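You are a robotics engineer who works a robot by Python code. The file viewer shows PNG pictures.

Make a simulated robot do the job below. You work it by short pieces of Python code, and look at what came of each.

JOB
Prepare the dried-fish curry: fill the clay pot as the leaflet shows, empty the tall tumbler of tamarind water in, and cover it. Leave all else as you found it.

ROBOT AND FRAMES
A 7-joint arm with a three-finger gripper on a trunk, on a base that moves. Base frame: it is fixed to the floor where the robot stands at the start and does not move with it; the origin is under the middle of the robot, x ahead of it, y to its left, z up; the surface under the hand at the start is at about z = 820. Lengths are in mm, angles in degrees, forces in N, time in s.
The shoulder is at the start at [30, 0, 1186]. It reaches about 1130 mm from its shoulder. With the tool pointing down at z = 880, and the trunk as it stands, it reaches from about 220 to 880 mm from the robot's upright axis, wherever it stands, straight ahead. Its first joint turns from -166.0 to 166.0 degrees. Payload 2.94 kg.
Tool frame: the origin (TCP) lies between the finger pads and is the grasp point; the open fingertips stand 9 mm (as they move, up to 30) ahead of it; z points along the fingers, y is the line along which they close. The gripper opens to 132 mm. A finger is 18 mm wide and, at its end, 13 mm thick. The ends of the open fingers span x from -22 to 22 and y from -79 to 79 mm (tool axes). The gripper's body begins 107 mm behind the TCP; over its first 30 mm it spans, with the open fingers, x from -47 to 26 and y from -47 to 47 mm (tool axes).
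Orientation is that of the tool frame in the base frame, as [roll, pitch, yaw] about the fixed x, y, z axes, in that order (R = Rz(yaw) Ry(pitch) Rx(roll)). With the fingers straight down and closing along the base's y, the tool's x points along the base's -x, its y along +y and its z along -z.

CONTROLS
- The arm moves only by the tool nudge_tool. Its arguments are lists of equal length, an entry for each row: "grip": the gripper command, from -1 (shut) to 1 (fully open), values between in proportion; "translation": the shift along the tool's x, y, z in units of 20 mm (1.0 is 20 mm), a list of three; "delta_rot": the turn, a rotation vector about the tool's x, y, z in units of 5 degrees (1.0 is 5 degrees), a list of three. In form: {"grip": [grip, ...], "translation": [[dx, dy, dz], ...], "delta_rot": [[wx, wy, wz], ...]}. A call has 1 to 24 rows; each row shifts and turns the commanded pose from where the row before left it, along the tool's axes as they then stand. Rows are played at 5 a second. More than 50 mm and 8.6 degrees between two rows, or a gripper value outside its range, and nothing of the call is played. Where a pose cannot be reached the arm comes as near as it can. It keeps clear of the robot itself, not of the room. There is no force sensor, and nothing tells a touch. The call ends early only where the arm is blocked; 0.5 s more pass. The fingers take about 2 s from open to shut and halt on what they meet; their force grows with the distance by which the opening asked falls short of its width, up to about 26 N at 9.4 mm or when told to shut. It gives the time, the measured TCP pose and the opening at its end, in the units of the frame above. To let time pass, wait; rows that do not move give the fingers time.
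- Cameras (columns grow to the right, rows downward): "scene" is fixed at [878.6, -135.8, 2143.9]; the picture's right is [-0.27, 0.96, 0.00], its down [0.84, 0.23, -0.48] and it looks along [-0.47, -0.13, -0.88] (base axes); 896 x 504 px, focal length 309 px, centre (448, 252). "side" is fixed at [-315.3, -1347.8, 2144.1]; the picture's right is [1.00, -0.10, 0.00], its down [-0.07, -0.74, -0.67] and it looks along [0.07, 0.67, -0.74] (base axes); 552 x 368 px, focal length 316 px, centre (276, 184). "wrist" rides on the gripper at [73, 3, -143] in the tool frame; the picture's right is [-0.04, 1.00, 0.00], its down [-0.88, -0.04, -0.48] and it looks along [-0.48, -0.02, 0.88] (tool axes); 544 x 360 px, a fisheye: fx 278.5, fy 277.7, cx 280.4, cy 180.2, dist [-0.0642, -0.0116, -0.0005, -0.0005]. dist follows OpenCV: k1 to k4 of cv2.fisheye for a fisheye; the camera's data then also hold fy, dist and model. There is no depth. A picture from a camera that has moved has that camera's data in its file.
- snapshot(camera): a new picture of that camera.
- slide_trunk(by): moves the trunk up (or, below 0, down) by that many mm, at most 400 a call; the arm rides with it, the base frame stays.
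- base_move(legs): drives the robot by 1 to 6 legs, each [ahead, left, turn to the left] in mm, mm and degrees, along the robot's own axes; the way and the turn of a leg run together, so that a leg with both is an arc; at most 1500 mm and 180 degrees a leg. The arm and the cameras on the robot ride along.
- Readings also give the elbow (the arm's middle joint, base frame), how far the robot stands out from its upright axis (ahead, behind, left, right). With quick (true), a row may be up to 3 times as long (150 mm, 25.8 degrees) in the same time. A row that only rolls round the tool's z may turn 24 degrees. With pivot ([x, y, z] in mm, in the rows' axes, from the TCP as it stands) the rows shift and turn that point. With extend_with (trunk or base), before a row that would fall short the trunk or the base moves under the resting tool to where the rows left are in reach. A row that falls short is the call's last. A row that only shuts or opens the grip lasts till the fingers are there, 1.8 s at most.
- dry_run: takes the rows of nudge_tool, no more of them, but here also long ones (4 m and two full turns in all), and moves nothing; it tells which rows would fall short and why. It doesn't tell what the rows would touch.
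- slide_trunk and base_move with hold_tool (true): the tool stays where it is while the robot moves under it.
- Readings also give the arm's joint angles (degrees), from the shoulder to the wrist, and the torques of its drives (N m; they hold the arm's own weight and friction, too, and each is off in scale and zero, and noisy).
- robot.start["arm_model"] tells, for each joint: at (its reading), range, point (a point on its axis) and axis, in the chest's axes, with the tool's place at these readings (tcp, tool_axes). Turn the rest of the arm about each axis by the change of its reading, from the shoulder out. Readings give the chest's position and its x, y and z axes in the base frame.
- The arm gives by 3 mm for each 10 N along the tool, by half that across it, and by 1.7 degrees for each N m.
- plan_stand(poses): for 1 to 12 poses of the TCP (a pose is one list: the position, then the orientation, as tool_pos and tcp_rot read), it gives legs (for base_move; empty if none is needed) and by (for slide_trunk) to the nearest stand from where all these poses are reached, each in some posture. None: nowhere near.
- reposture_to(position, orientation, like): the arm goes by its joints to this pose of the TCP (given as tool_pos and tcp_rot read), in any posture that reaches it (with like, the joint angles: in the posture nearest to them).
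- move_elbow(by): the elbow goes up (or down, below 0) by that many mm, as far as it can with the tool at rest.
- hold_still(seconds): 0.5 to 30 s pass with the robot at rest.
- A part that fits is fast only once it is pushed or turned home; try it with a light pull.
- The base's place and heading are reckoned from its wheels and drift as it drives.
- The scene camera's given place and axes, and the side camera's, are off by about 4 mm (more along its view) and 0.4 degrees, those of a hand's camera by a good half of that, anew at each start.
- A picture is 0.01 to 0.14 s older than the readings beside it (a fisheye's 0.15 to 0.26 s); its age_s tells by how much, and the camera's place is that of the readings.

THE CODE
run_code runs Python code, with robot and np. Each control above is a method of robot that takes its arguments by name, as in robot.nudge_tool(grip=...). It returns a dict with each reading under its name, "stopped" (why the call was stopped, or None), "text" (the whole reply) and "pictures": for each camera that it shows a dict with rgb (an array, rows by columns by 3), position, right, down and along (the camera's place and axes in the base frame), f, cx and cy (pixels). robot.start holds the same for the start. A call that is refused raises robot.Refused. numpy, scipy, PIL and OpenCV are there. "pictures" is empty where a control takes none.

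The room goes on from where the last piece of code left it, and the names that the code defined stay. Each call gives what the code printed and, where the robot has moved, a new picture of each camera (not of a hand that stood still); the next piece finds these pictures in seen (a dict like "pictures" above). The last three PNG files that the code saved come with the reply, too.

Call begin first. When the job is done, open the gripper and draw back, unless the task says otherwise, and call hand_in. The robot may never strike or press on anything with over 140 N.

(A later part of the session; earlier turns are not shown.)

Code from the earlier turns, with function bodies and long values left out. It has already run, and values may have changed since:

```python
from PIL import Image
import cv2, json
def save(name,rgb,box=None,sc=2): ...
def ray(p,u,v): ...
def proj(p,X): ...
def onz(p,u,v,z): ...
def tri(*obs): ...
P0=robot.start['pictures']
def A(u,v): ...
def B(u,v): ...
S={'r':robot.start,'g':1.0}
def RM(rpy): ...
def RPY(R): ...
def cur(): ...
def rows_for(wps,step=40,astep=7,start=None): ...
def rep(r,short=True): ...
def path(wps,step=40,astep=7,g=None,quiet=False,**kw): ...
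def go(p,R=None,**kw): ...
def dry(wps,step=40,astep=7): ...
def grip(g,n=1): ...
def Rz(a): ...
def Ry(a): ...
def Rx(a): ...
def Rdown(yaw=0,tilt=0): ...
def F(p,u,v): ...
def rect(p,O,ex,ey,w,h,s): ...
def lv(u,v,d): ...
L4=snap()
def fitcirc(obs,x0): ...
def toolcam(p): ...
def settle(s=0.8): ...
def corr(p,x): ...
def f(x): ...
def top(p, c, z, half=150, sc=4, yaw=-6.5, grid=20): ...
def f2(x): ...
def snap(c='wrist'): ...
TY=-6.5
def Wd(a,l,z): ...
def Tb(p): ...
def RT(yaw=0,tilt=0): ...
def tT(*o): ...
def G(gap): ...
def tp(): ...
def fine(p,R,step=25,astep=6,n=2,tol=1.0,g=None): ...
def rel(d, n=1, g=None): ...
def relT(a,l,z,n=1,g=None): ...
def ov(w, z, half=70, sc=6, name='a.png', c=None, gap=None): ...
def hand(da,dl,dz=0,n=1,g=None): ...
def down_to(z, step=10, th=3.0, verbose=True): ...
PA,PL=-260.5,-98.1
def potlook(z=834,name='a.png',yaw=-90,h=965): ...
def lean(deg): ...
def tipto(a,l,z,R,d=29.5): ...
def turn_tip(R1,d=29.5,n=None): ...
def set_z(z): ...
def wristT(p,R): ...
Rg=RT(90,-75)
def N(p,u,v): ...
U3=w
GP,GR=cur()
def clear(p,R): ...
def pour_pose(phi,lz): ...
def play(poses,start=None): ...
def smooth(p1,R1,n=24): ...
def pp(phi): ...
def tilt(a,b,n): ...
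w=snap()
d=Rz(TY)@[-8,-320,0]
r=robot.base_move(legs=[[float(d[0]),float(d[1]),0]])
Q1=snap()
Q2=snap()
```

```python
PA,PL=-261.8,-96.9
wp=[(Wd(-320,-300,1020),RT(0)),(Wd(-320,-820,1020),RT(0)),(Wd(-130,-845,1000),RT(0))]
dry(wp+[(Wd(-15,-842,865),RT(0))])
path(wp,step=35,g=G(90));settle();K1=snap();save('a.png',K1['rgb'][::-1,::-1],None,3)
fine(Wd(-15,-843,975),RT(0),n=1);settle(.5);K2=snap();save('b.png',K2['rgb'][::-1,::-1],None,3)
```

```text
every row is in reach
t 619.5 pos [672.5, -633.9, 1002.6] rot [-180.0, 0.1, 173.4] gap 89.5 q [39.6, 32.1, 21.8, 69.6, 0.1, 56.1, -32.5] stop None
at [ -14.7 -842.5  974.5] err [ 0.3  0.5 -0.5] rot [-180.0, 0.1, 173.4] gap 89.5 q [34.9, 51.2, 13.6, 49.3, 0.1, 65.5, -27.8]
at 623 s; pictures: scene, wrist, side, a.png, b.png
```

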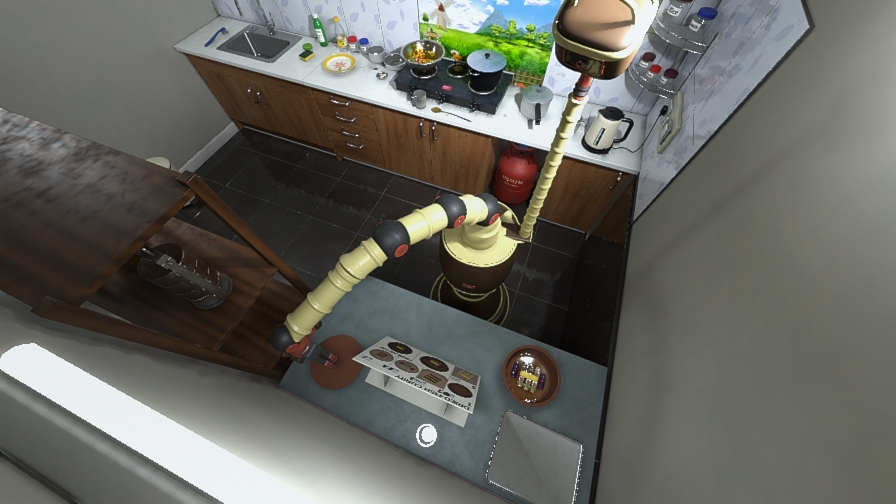

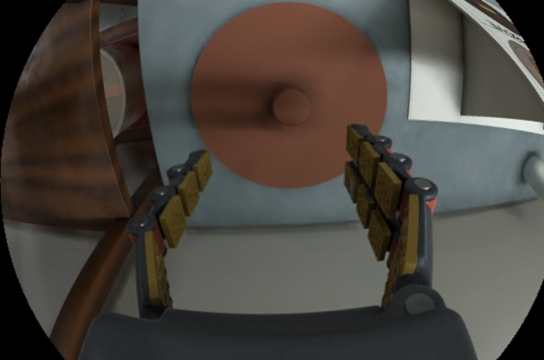

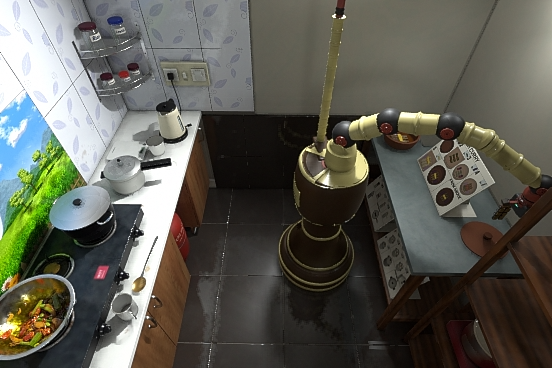

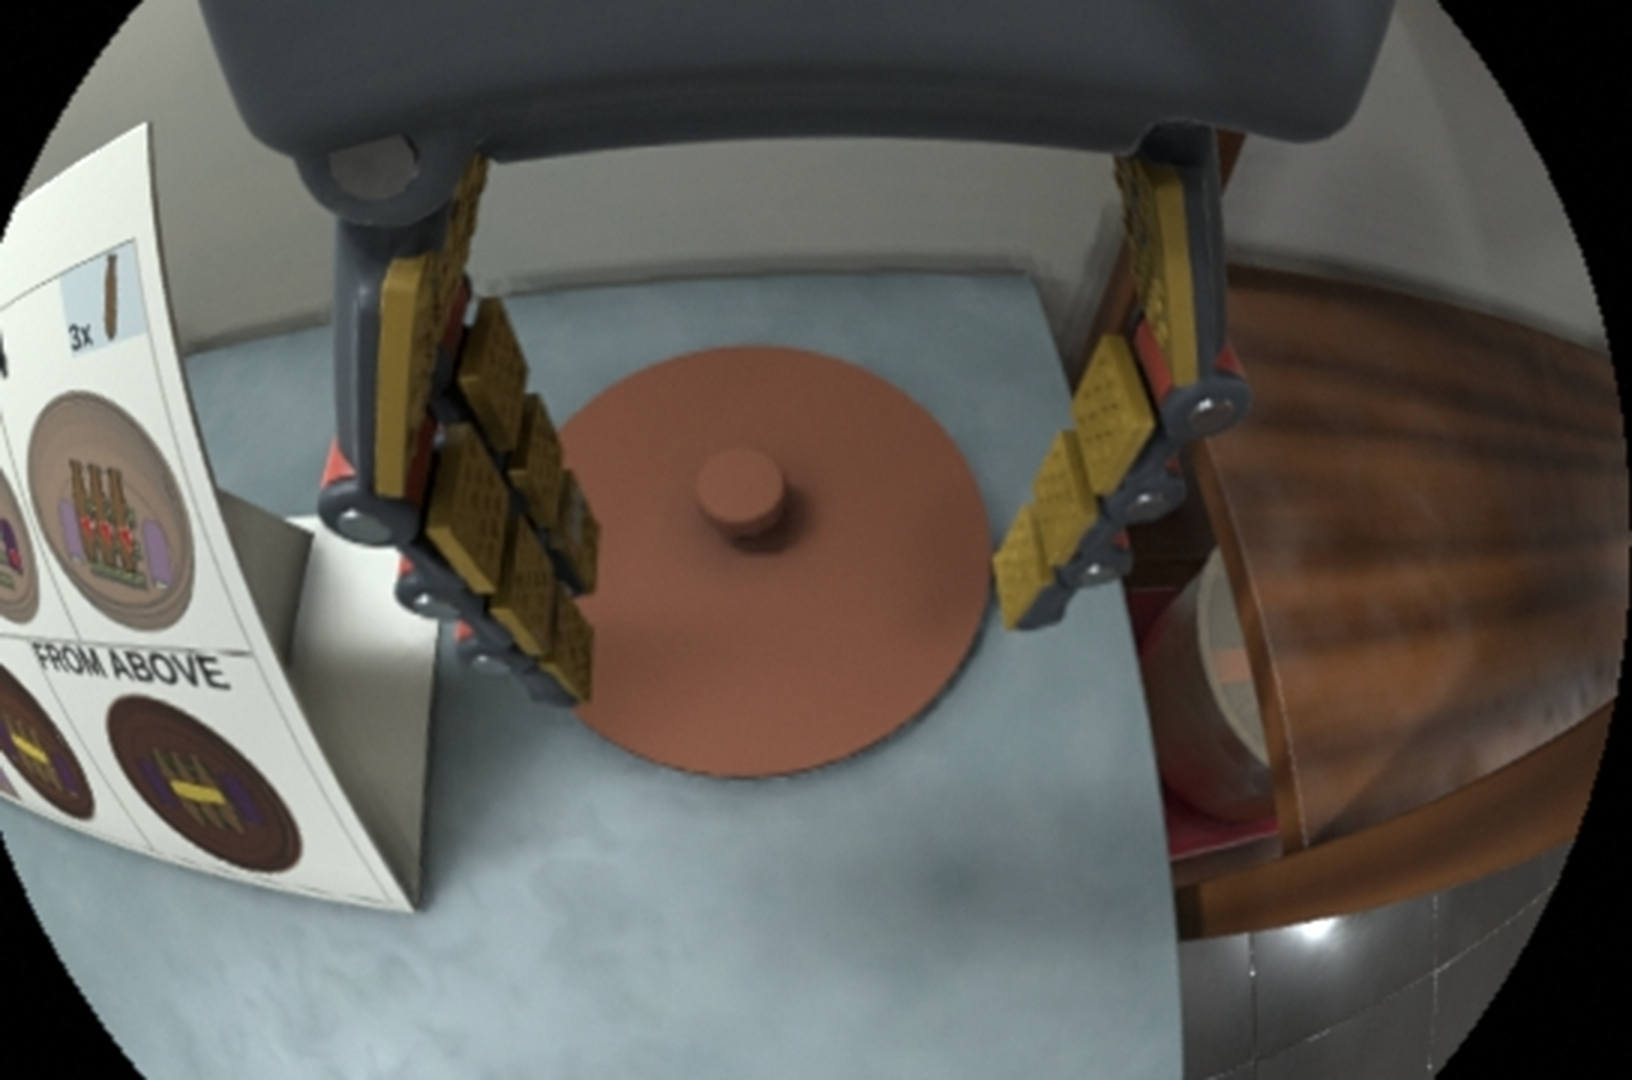

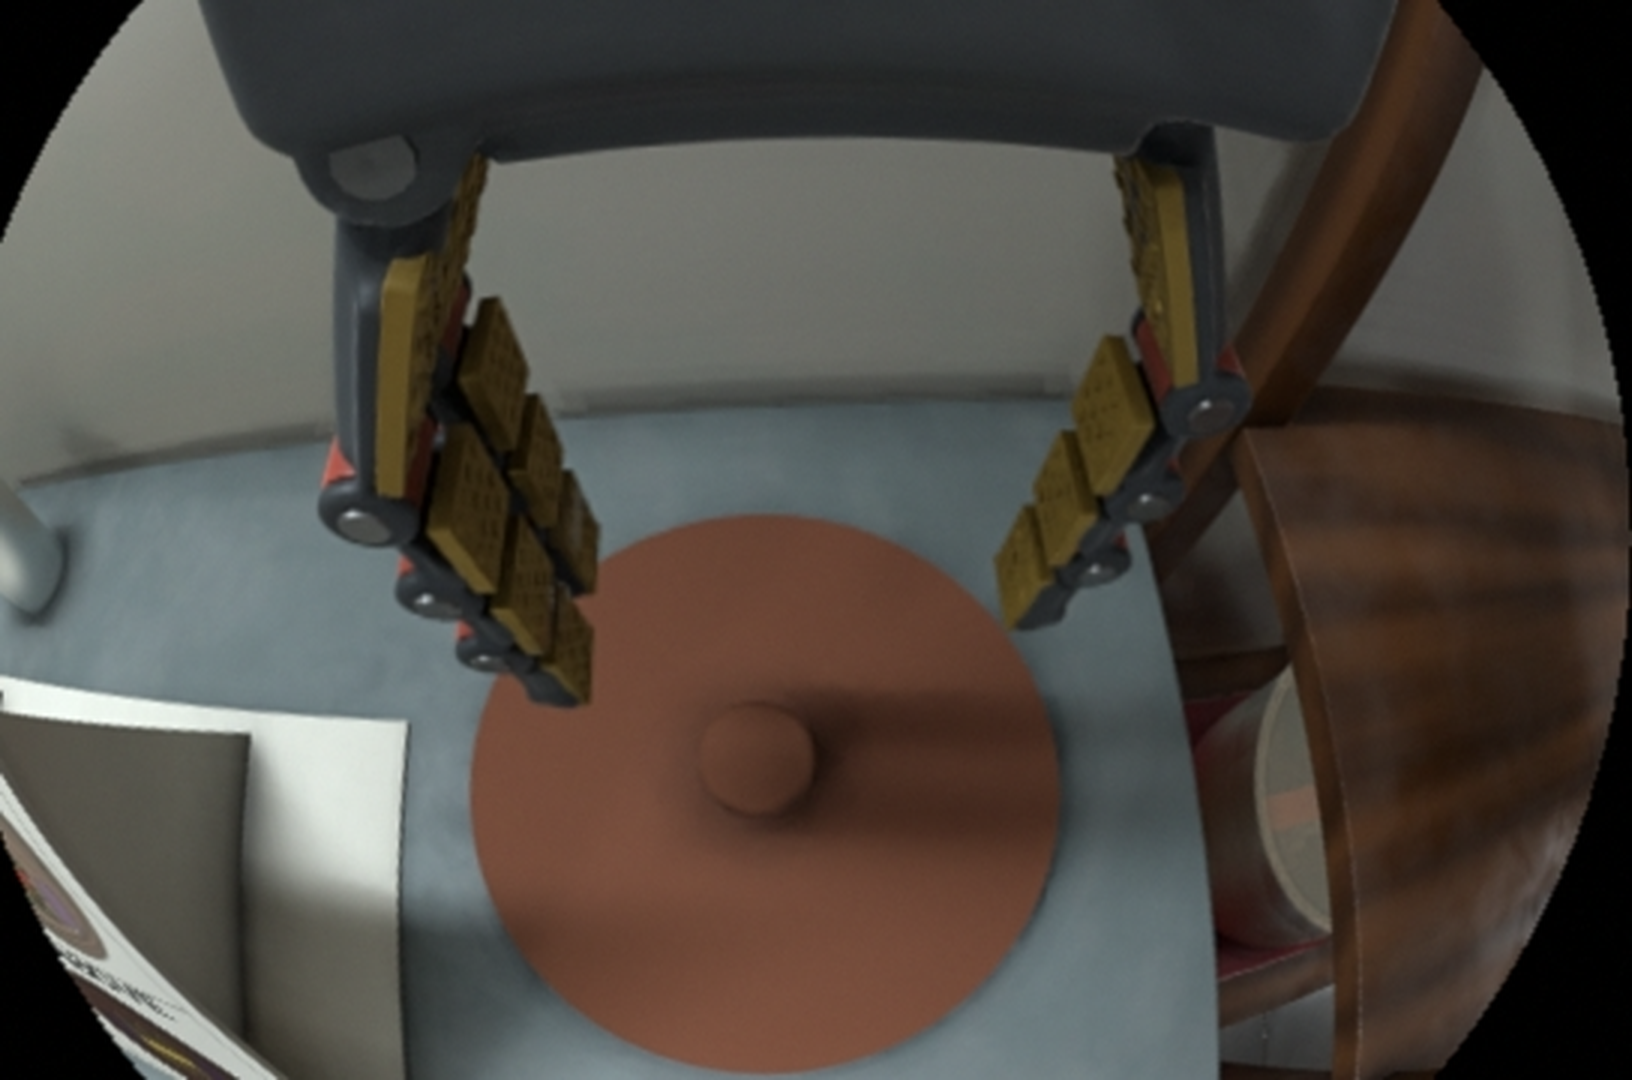

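```python
obs=[F(K1,750,345),F(K1,990,555),F(K1,750,775),F(K1,900,718),F(K1,640,370),F(K2,765,514),F(K2,470,790),F(K2,1060,790),F(K2,765,1073),F(K2,560,992),F(K2,970,992)]
x,e=fitcirc(obs,[790,-635,832,105]);print('lid edge',Tb(x[:3]),x[3],e);LE=Tb(x[:3]);LR=x[3]
obs=[F(K1,740,448),F(K1,697,490),F(K1,784,490),F(K2,757,703),F(K2,700,760),F(K2,815,760),F(K2,757,817)]
x,e=fitcirc(obs,[790,-635,866,17]);print('knob',Tb(x[:3]),x[3],e);KN=Tb(x[:3])
print('leaflet corner',tT(F(K1,415,910),F(L4,0,0))[0] if 0 else Tb(onz(*F(K1,415,910),822)))
# side profile from the lane view U3, in the plane through the knob
O=Wd(KN[0]+130,KN[1],890)
im=rect(U3,O,-(Rz(TY)@[1,0,0]),np.array([0,0,-1.]),200,90,7).copy()
for z in range(810,891,10):
    cv2.line(im,(0,(890-z)*7),(1400,(890-z)*7),(0,255,255),1);cv2.putText(im,str(z),(2,(890-z)*7-2),0,.5,(255,255,0))
for k in range(0,200,10):cv2.line(im,(k*7,0),(k*7,12),(0,255,255),1)
Image.fromarray(im).save('a.png')
```

```text
lid edge [ -29.  -827.7  828.2] 107.26582466182633 1.2827009311616706
knob [ -30.5 -828.2  867.5] 17.598472078508316 0.8160073921190225
leaflet corner [-197. -687.  822.]
at 623 s; pictures: a.png
```

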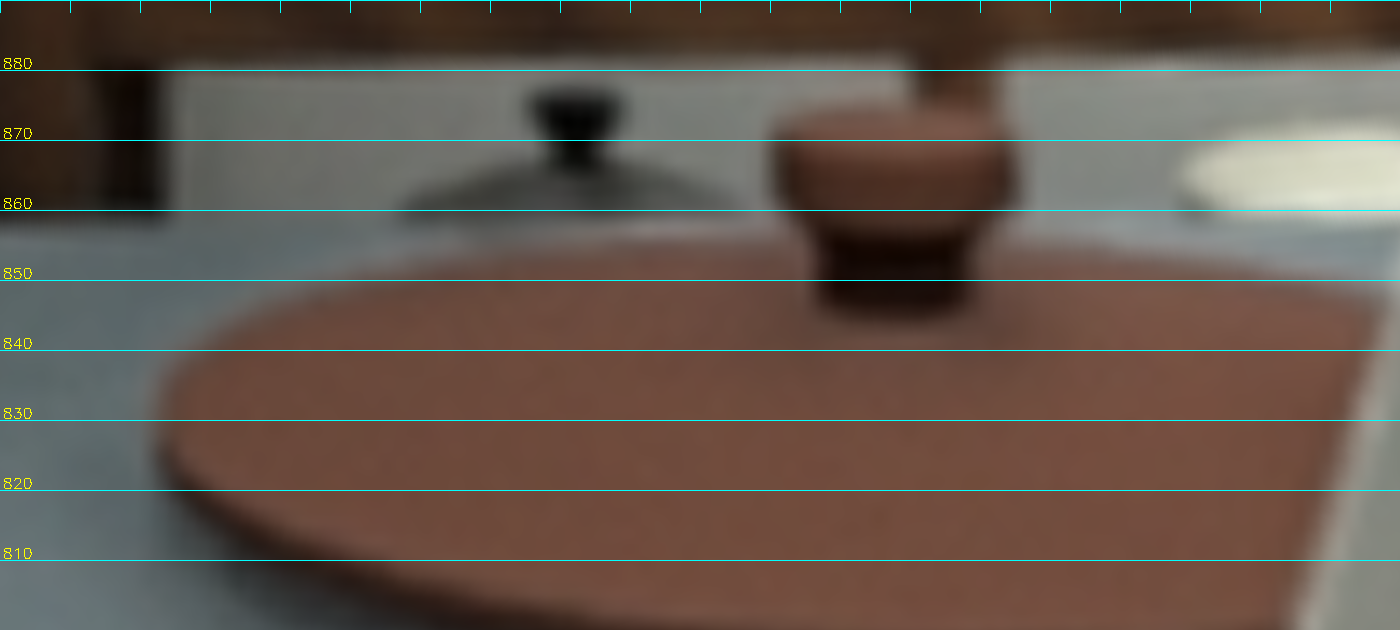

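```python
fine(Wd(-29.8,-828,915),RT(0),g=G(52),step=20)
w=snap();ov(w,867,60,6,name='b.png')
down_to(881)
w=snap();ov(w,867,60,6)
print(S['r']['joint torques'])
```

```text
at [ -31.4 -827.9  914. ] err [-1.6  0.3 -1. ] rot [-179.7, 0.1, 173.4] gap 51.6 q [34.5, 50.4, 17.7, 53.4, -0.2, 58.0, -27.2]
down [ -31.7 -829.2  883.2] dT 0.3
[0.48, -38.56, -24.03, -13.06, 0.12, -0.05, 0.32]
at 631 s; pictures: scene, wrist, side, b.png, a.png
```

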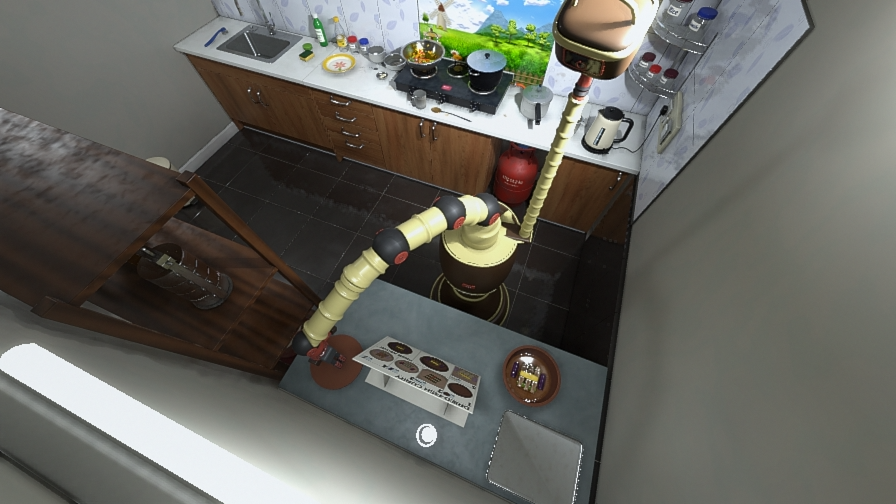

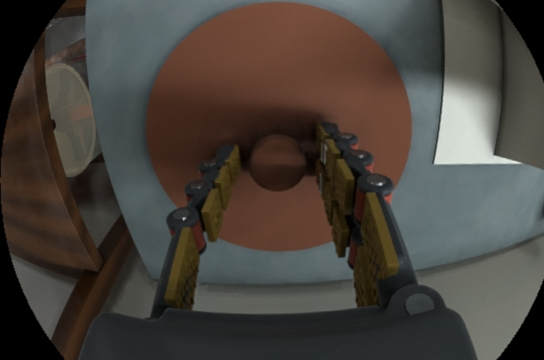

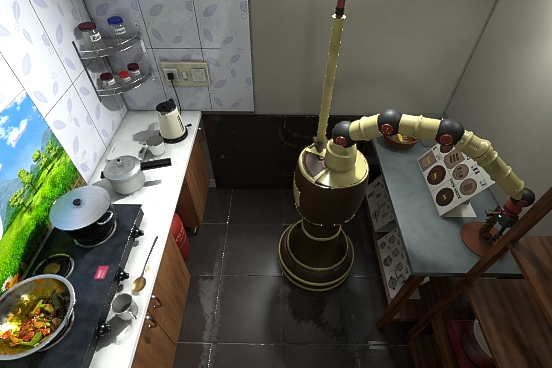

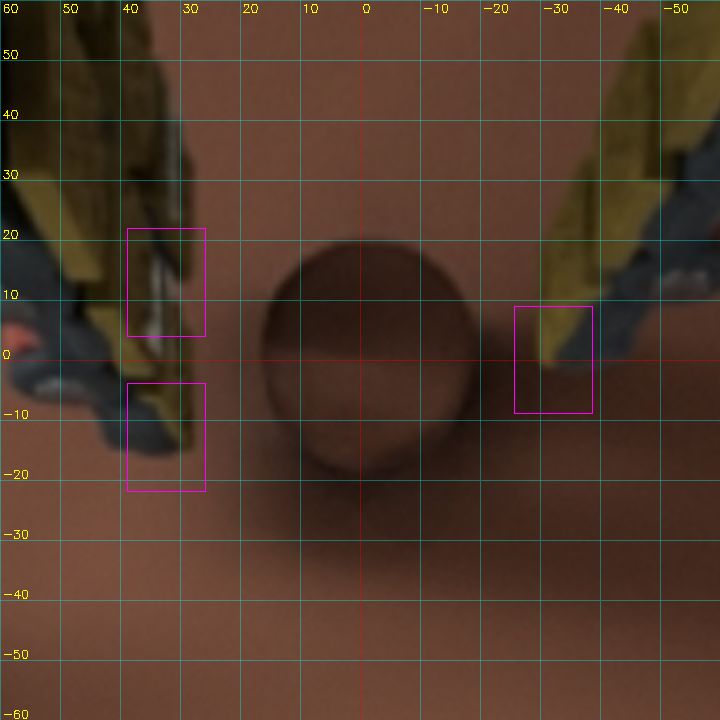

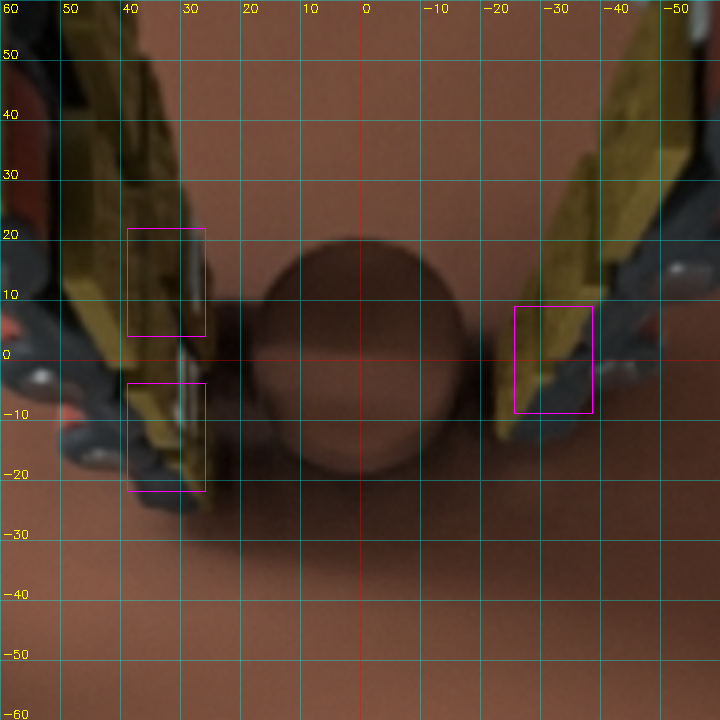

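```python
hand(1,0,0);down_to(879.5,th=2.0)
grip(G(40));grip(-1);settle(.6);LP,LRm=cur();print(Tb(LP),S['r']['finger_gap'],S['r']['joint torques'])
A0=snap()
rel([0,0,20],5);settle(1.5);print(tp(),S['r']['finger_gap'],S['r']['joint torques'])
A1=snap();save('a.png',np.hstack([A0['rgb'][::-1,::-1],A1['rgb'][::-1,::-1]]),None,1.5)
```

```text
down [ -29.2 -828.   879.4] dT 0.0
t 633.0 pos [778.5, -630.6, 880.5] rot [-179.6, 0.0, 173.4] gap 39.6 q [34.4, 53.1, 18.2, 52.2, -0.2, 56.0, -27.1] stop None
t 634.0 pos [778.4, -631.0, 880.2] rot [-179.7, -0.3, 173.2] gap 35.2 q [34.4, 53.3, 18.1, 52.0, -0.2, 56.2, -27.1] stop None
[ -27.9 -829.4  880.2] 35.2 [0.3, -40.01, -24.88, -12.6, 0.11, -0.18, 0.56]
[ -28.4 -828.4  899.8] 35.2 [0.03, -43.1, -27.25, -14.26, 0.19, -0.04, 0.35]
at 638 s; pictures: scene, wrist, side, a.png
```

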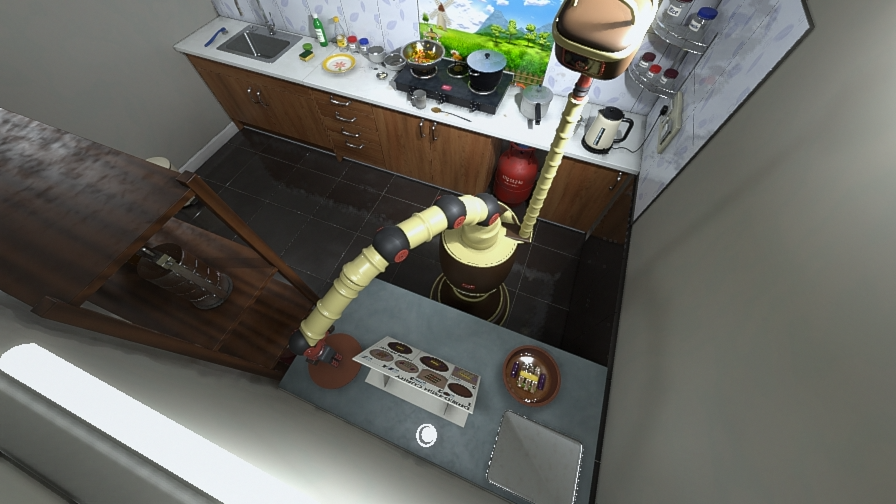

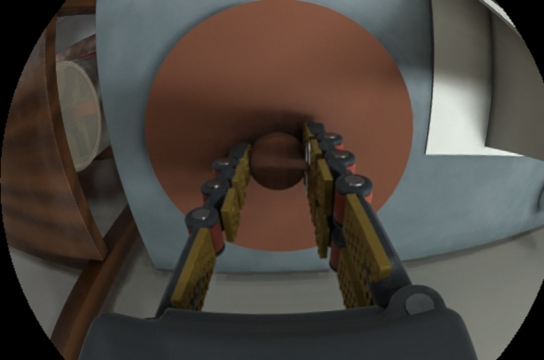

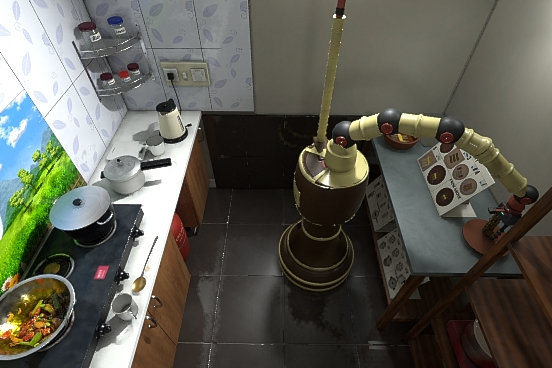

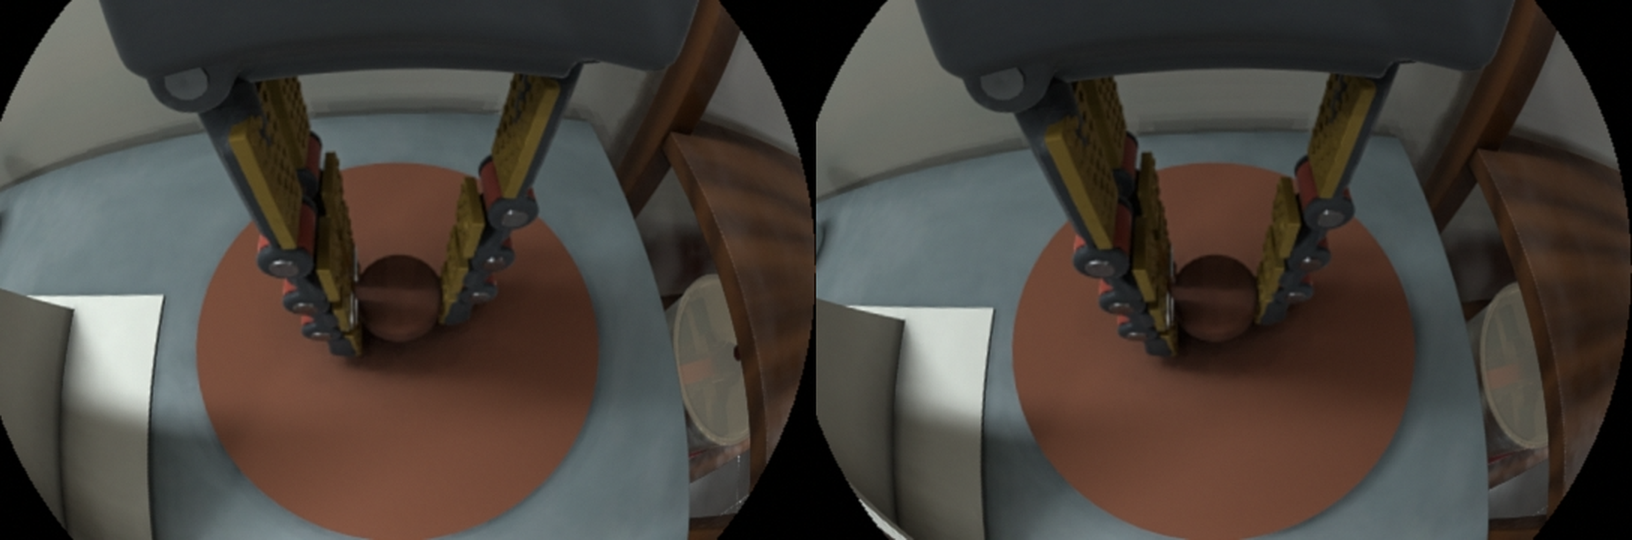

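```python
Rl=RT(0)
smooth(Wd(-315,-835,925),Rl,22)
smooth(Wd(-315,-420,985),Rl,24)
smooth(Wd(PA,PL,988),Rl,22)
fine(Wd(PA,PL,985),Rl,n=2)
A2=snap();save('a.png',np.hstack([A1['rgb'][::-1,::-1],A2['rgb'][::-1,::-1]]),None,1.5)
zl=tp()[2]-880.2+828.2
Image.fromarray(top(A2,Wd(PA,PL,0),zl,130,4,grid=10)).save('b.png')
save('c.png',snap('side')['rgb'],(365,85,445,165),10)
```

```text
[-315.5 -834.9  924.6] 35.2 [49.2, 16.3, 34.7, 92.8, 0.3, 35.9, -42.6] None
[-316.8 -420.1  985. ] 35.2 [0.2, -4.8, 36.4, 114.1, 0.0, 34.0, 6.7] None
[-264.4  -97.3  986.6] 35.2 [-32.3, 17.1, 29.6, 87.6, -0.2, 45.3, 39.3] None
at [-263.8  -97.5  984.8] err [-2.  -0.4 -0.2] rot [-179.8, 0.0, 173.6] gap 35.2 q [-32.2, 17.3, 29.6, 87.5, -0.3, 45.4, 39.3]
at 656 s; pictures: scene, wrist, side, a.png, b.png, c.png
```

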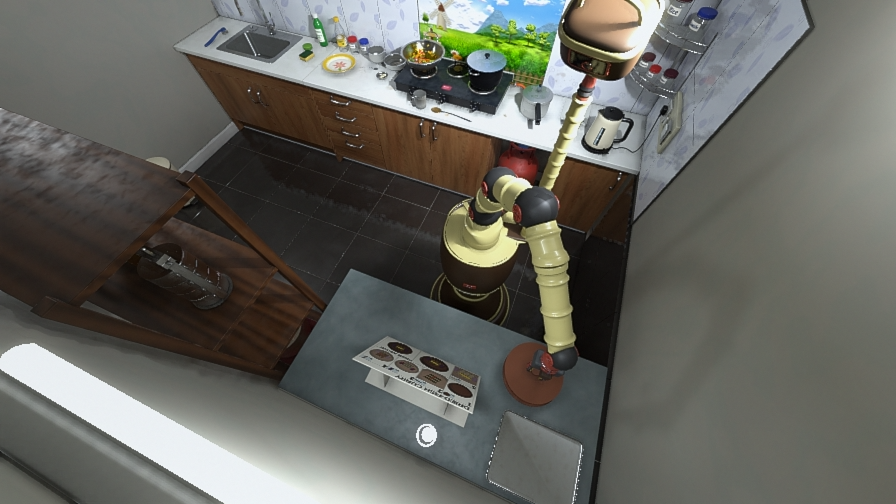

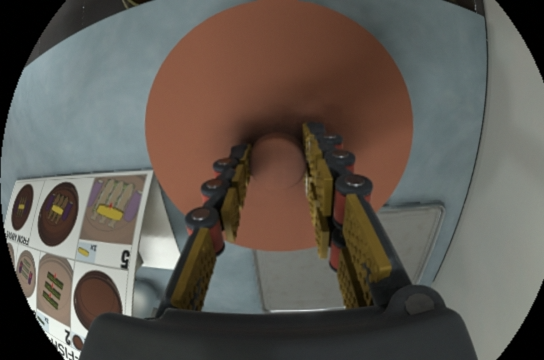

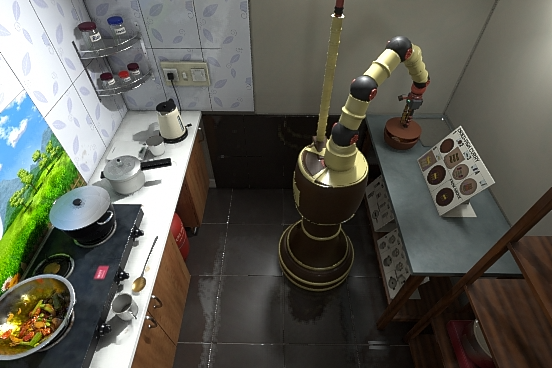

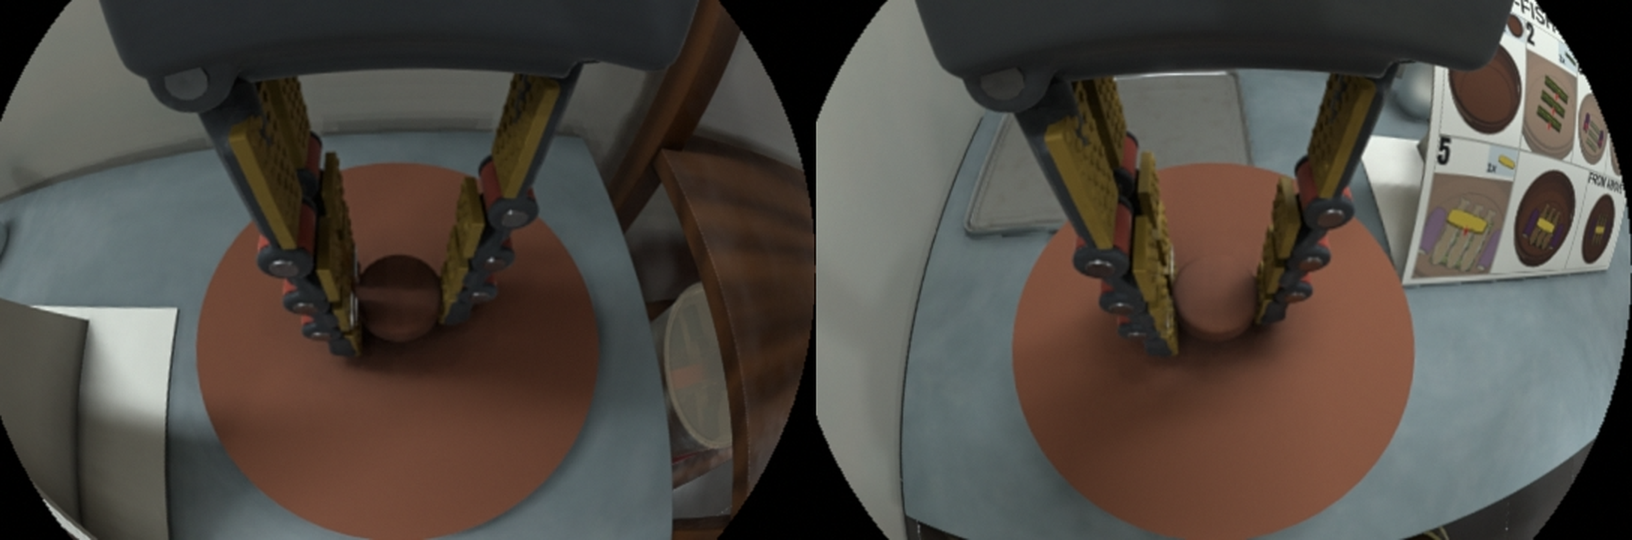

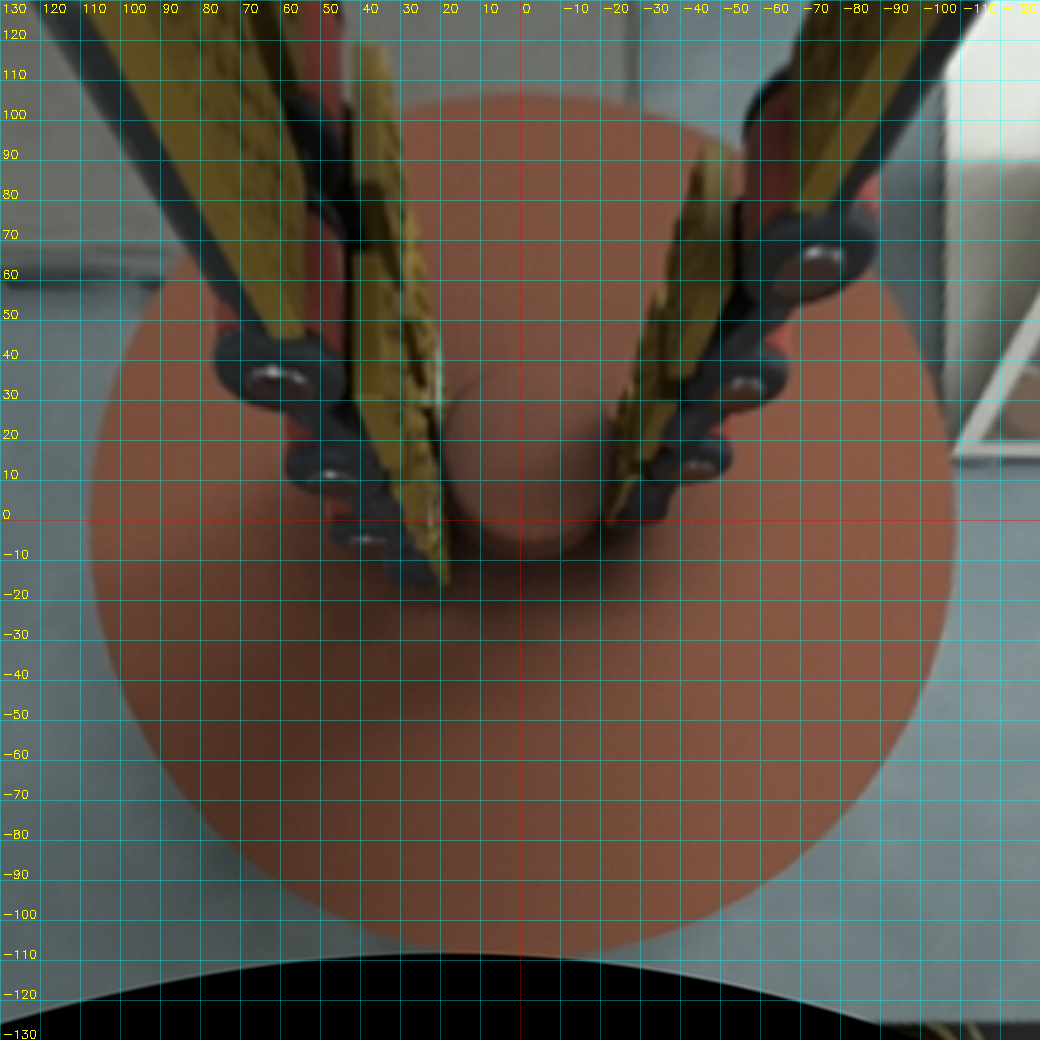

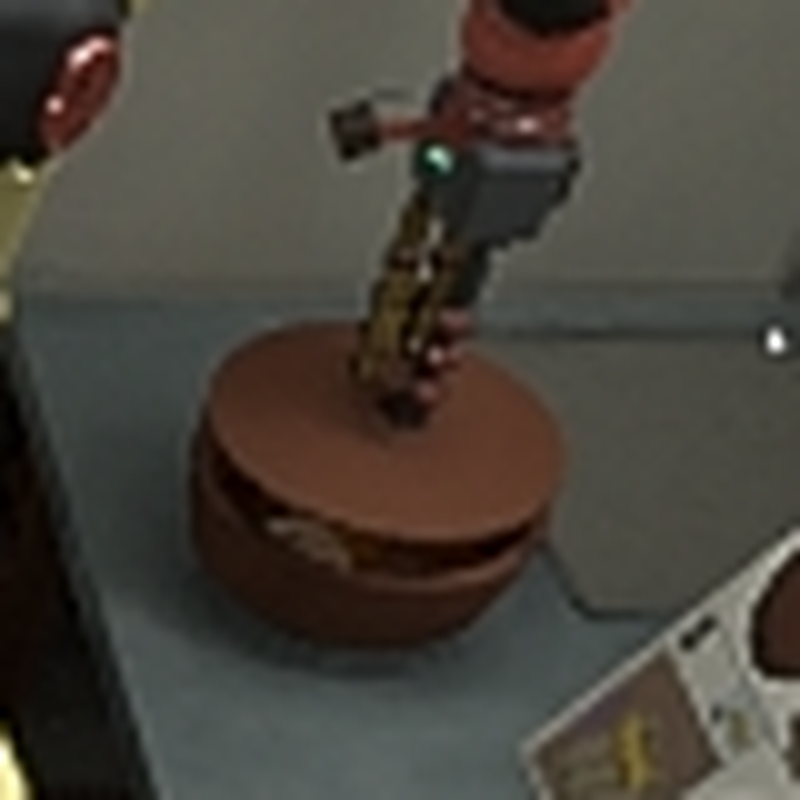

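```python
relT(1.4,0.7,0);rel([0,0,-20],4);settle(.6)
t0=np.array(S['r']['joint torques']);print(tp(),t0)
for i in range(12):
    rel([0,0,-1.5]);r=settle(.5);dt=np.array(r['joint torques'])-t0
    print(tp(),r['tcp_rot'],np.round(dt,2).tolist())
    if dt[1]>4.0:break
save('c.png',snap('side')['rgb'],(365,85,445,165),10)
A3=snap();save('a.png',np.hstack([A2['rgb'][::-1,::-1],A3['rgb'][::-1,::-1]]),None,1.5)
```

```text
[-261.   -97.7  966.6] [  0.4 -30.9 -23.3 -12.    0.2  -0.2   0.3]
[-261.8  -96.1  966. ] [-179.9, 0.0, 173.5] [-0.22, 0.25, -0.58, -0.48, 0.03, 0.01, 0.13]
[-261.5  -96.8  964.1] [-179.9, 0.0, 173.5] [-0.07, 0.65, -0.3, -0.72, 0.02, 0.12, 0.06]
[-261.8  -96.5  962.8] [-179.9, 0.0, 173.5] [-0.35, 0.49, -0.55, -0.59, -0.01, 0.02, 0.08]
[-260.4  -97.9  961.1] [-179.9, 0.0, 173.5] [-0.32, 0.76, -0.22, -0.45, 0.01, 0.04, 0.06]
[-260.9  -96.6  958.3] [-179.9, 0.0, 173.5] [-0.41, 0.37, 0.07, -0.21, 0.01, 0.01, 0.02]
[-261.7  -96.4  957.2] [-179.9, 0.0, 173.5] [-0.32, -0.21, -0.43, -0.18, 0.01, 0.07, 0.11]
[-260.8  -97.9  955.4] [-179.9, 0.0, 173.5] [-0.25, 0.56, -0.59, -0.03, 0.0, 0.04, 0.02]
[-261.6  -98.6  955. ] [-179.9, 0.0, 173.5] [0.12, 0.43, -0.25, -0.19, 0.01, 0.05, 0.04]
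[-259.8  -97.4  952.6] [-179.9, 0.0, 173.6] [0.09, 1.6, 0.68, 1.46, -0.13, 0.64, 0.03]
[-260.5  -97.2  951.4] [-179.8, 0.2, 173.4] [-0.34, 1.86, 2.29, 2.56, 0.19, 0.61, 0.07]
[-260.5  -97.1  951.3] [-179.8, 0.2, 173.4] [-0.11, 4.58, 4.09, 3.01, -0.04, 0.75, 0.01]
at 669 s; pictures: scene, wrist, side, c.png, a.png
```

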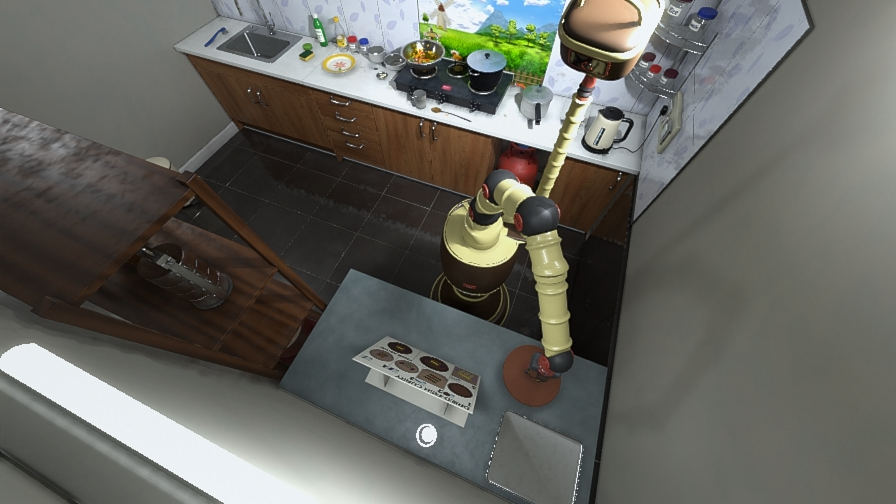

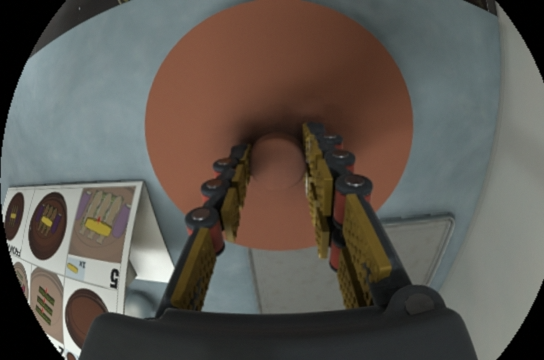

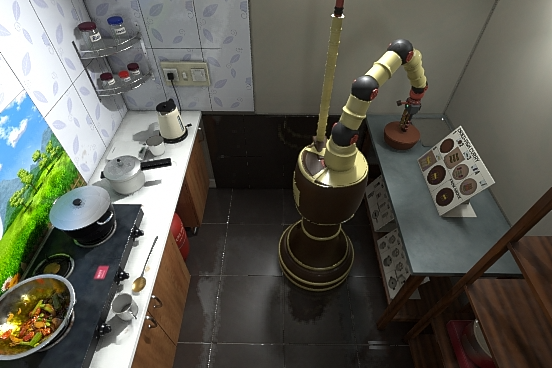

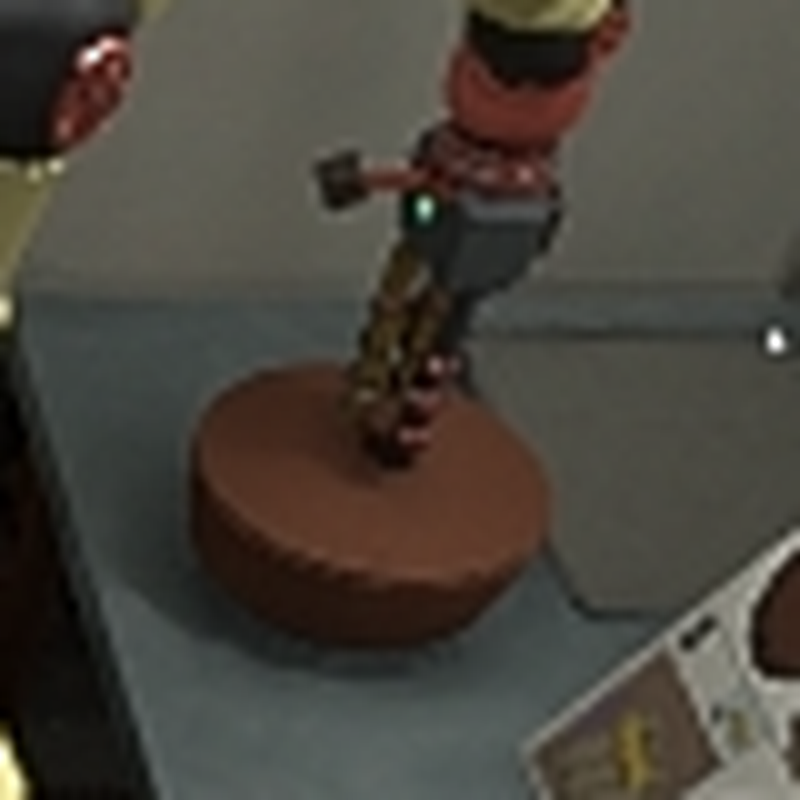

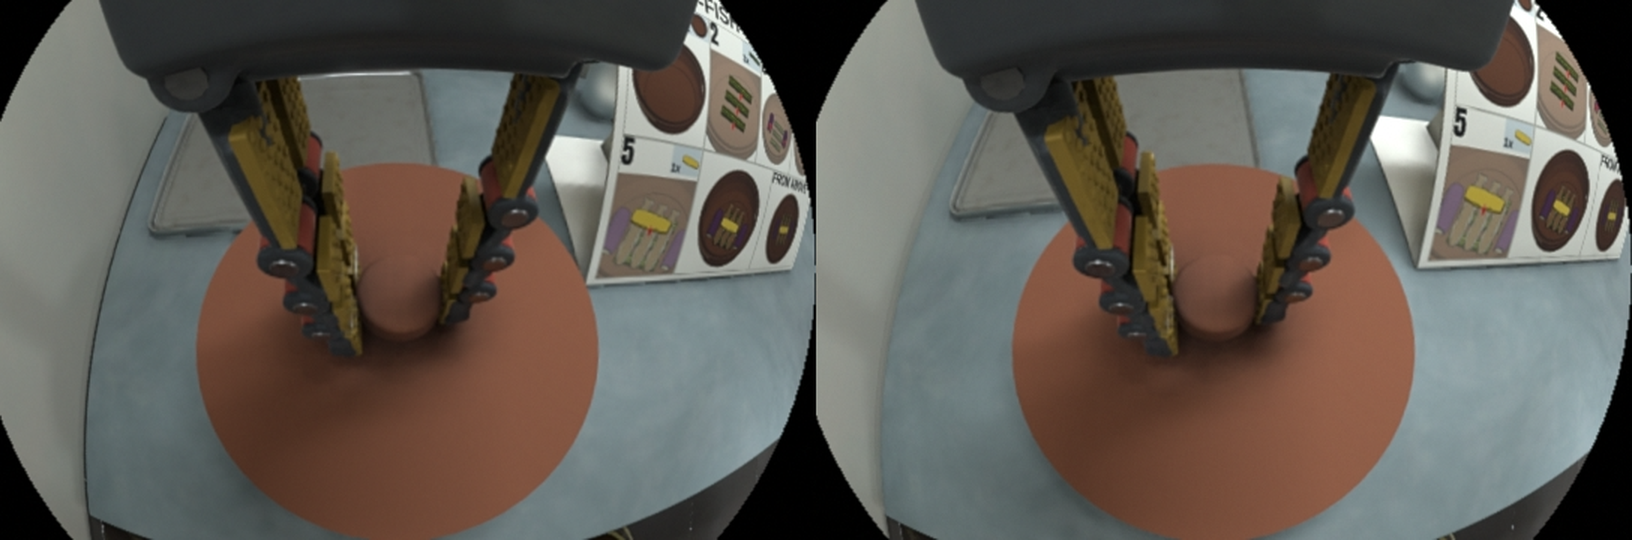

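```python
rel([0,0,1]);grip(G(42));grip(G(70));settle(.5)
rel([0,0,30],4);rel([0,0,50],2)
fine(Wd(PA,PL,1040),RT(0),g=1.0,n=1);settle(.6);Z1=snap()
Image.fromarray(top(Z1,Wd(PA,PL,0),900,130,4,grid=10)).save('a.png')
Rv=RT(100,45)
dry([(Wd(-300,-290,1000),Rv)])
print(wristT(Wd(-300,-290,985),Rv))
save('c.png',snap('side')['rgb'],(365,85,445,165),10)
```

```text
t 670.2 pos [629.2, 121.7, 949.7] rot [-179.7, 0.1, 173.4] gap 41.9 q [-32.1, 19.9, 31.1, 86.8, -0.4, 42.0, 39.4] stop None
t 671.2 pos [628.8, 122.1, 950.0] rot [-179.6, 0.1, 173.5] gap 70.0 q [-32.2, 19.9, 31.0, 86.8, -0.4, 42.1, 39.4] stop None
at [-261.1  -97.8 1039.8] err [ 0.6 -1.  -0.2] rot [179.9, 0.0, 173.5] gap 131.7 q [-32.0, 14.6, 27.1, 87.1, 0.1, 50.9, 38.9]
every row is in reach
[-267.1 -476.6 1174.5]
at 677 s; pictures: scene, wrist, side, a.png, c.png
```

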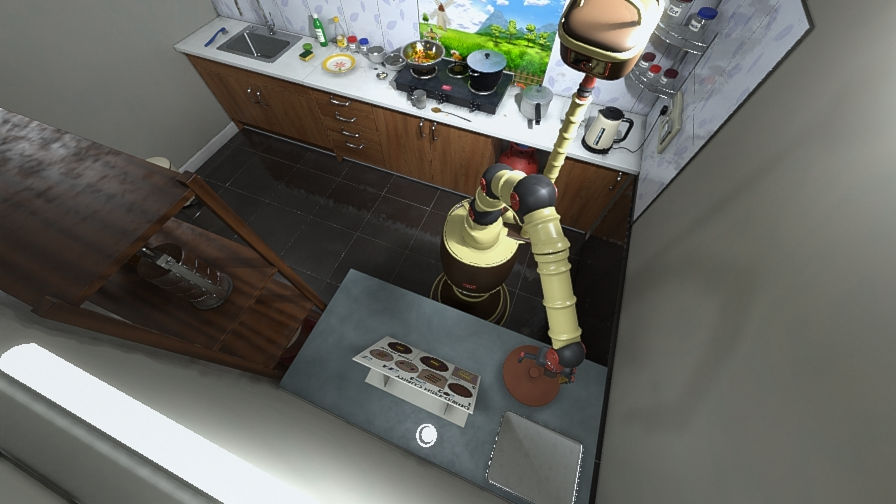

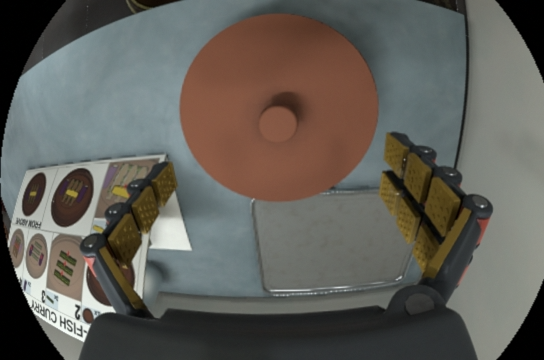

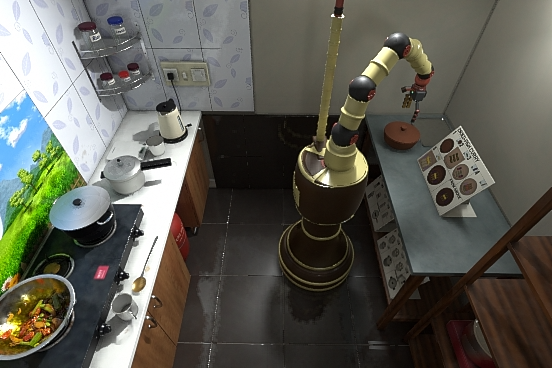

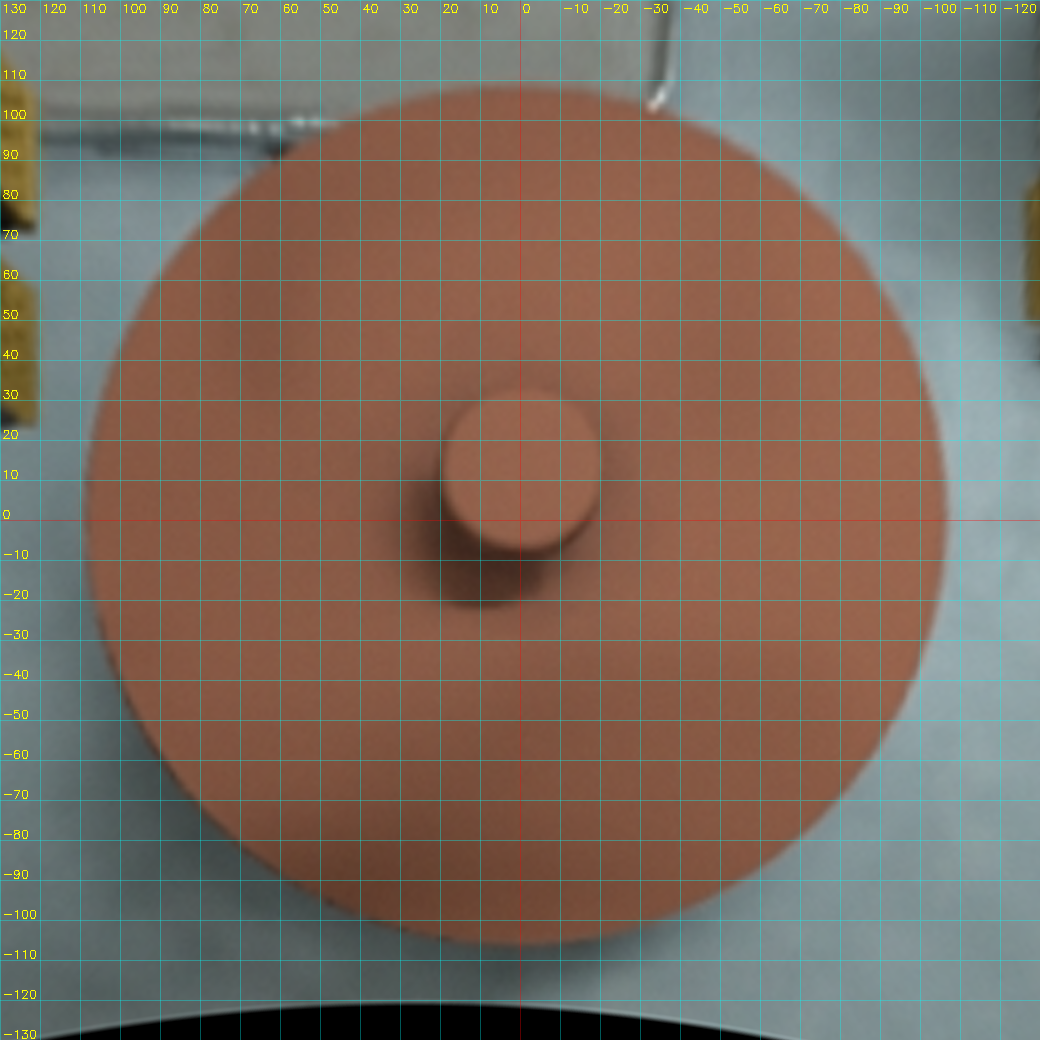

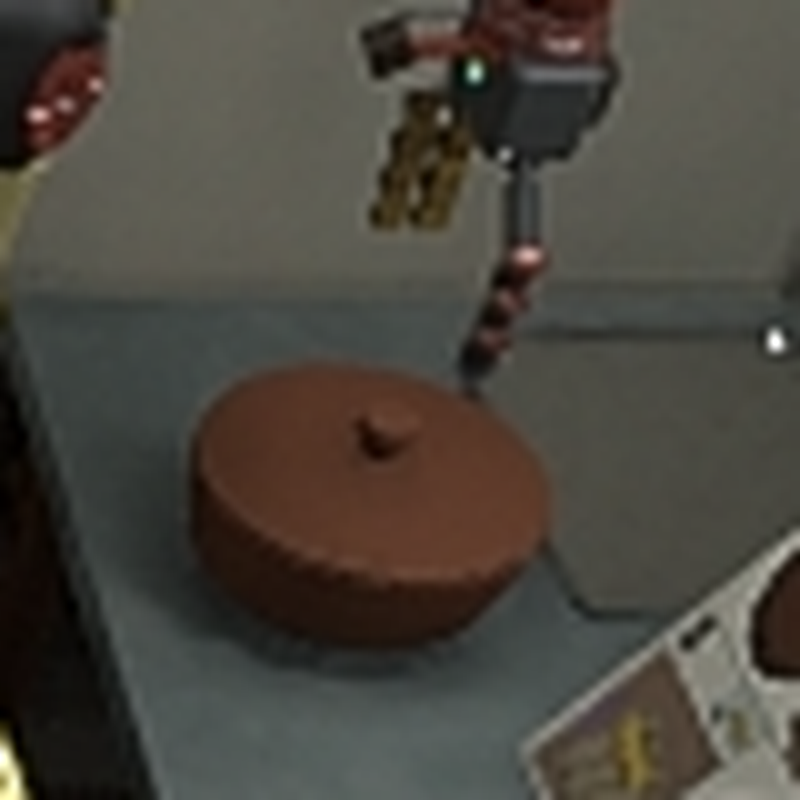

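```python
Rv=RT(78,45)
wp=[(Wd(-310,-300,1030),RT(50,15)),(Wd(-310,-290,925),Rv)]
dry(wp);path(wp,step=25,astep=6,g=G(110));settle(.6)
Z2=snap();save('a.png',Z2['rgb'][::-1,::-1],None,3)
path([(Wd(-330,-330,1020),RT(50,15)),(Wd(-350,-400,1080),RT(0))],g=1.0,step=30);settle(1)
fin=snap('scene')['rgb']
save('b.png',np.vstack([P0['scene']['rgb'][320:504,270:630],fin[320:504,270:630]]),None,3.5)
```

```text
every row is in reach
t 680.3 pos [558.1, -61.9, 925.0] rot [-179.7, 45.3, -108.3] gap 109.9 q [8.1, -21.3, 81.7, 91.5, 73.4, 46.8, -141.2] stop None
t 684.1 pos [507.4, -167.5, 1080.5] rot [-179.8, -0.1, 173.3] gap 131.8 q [-3.8, -10.4, 24.5, 121.1, -0.1, 44.8, 11.0] stop None
at 685 s; pictures: scene, wrist, side, a.png, b.png
```

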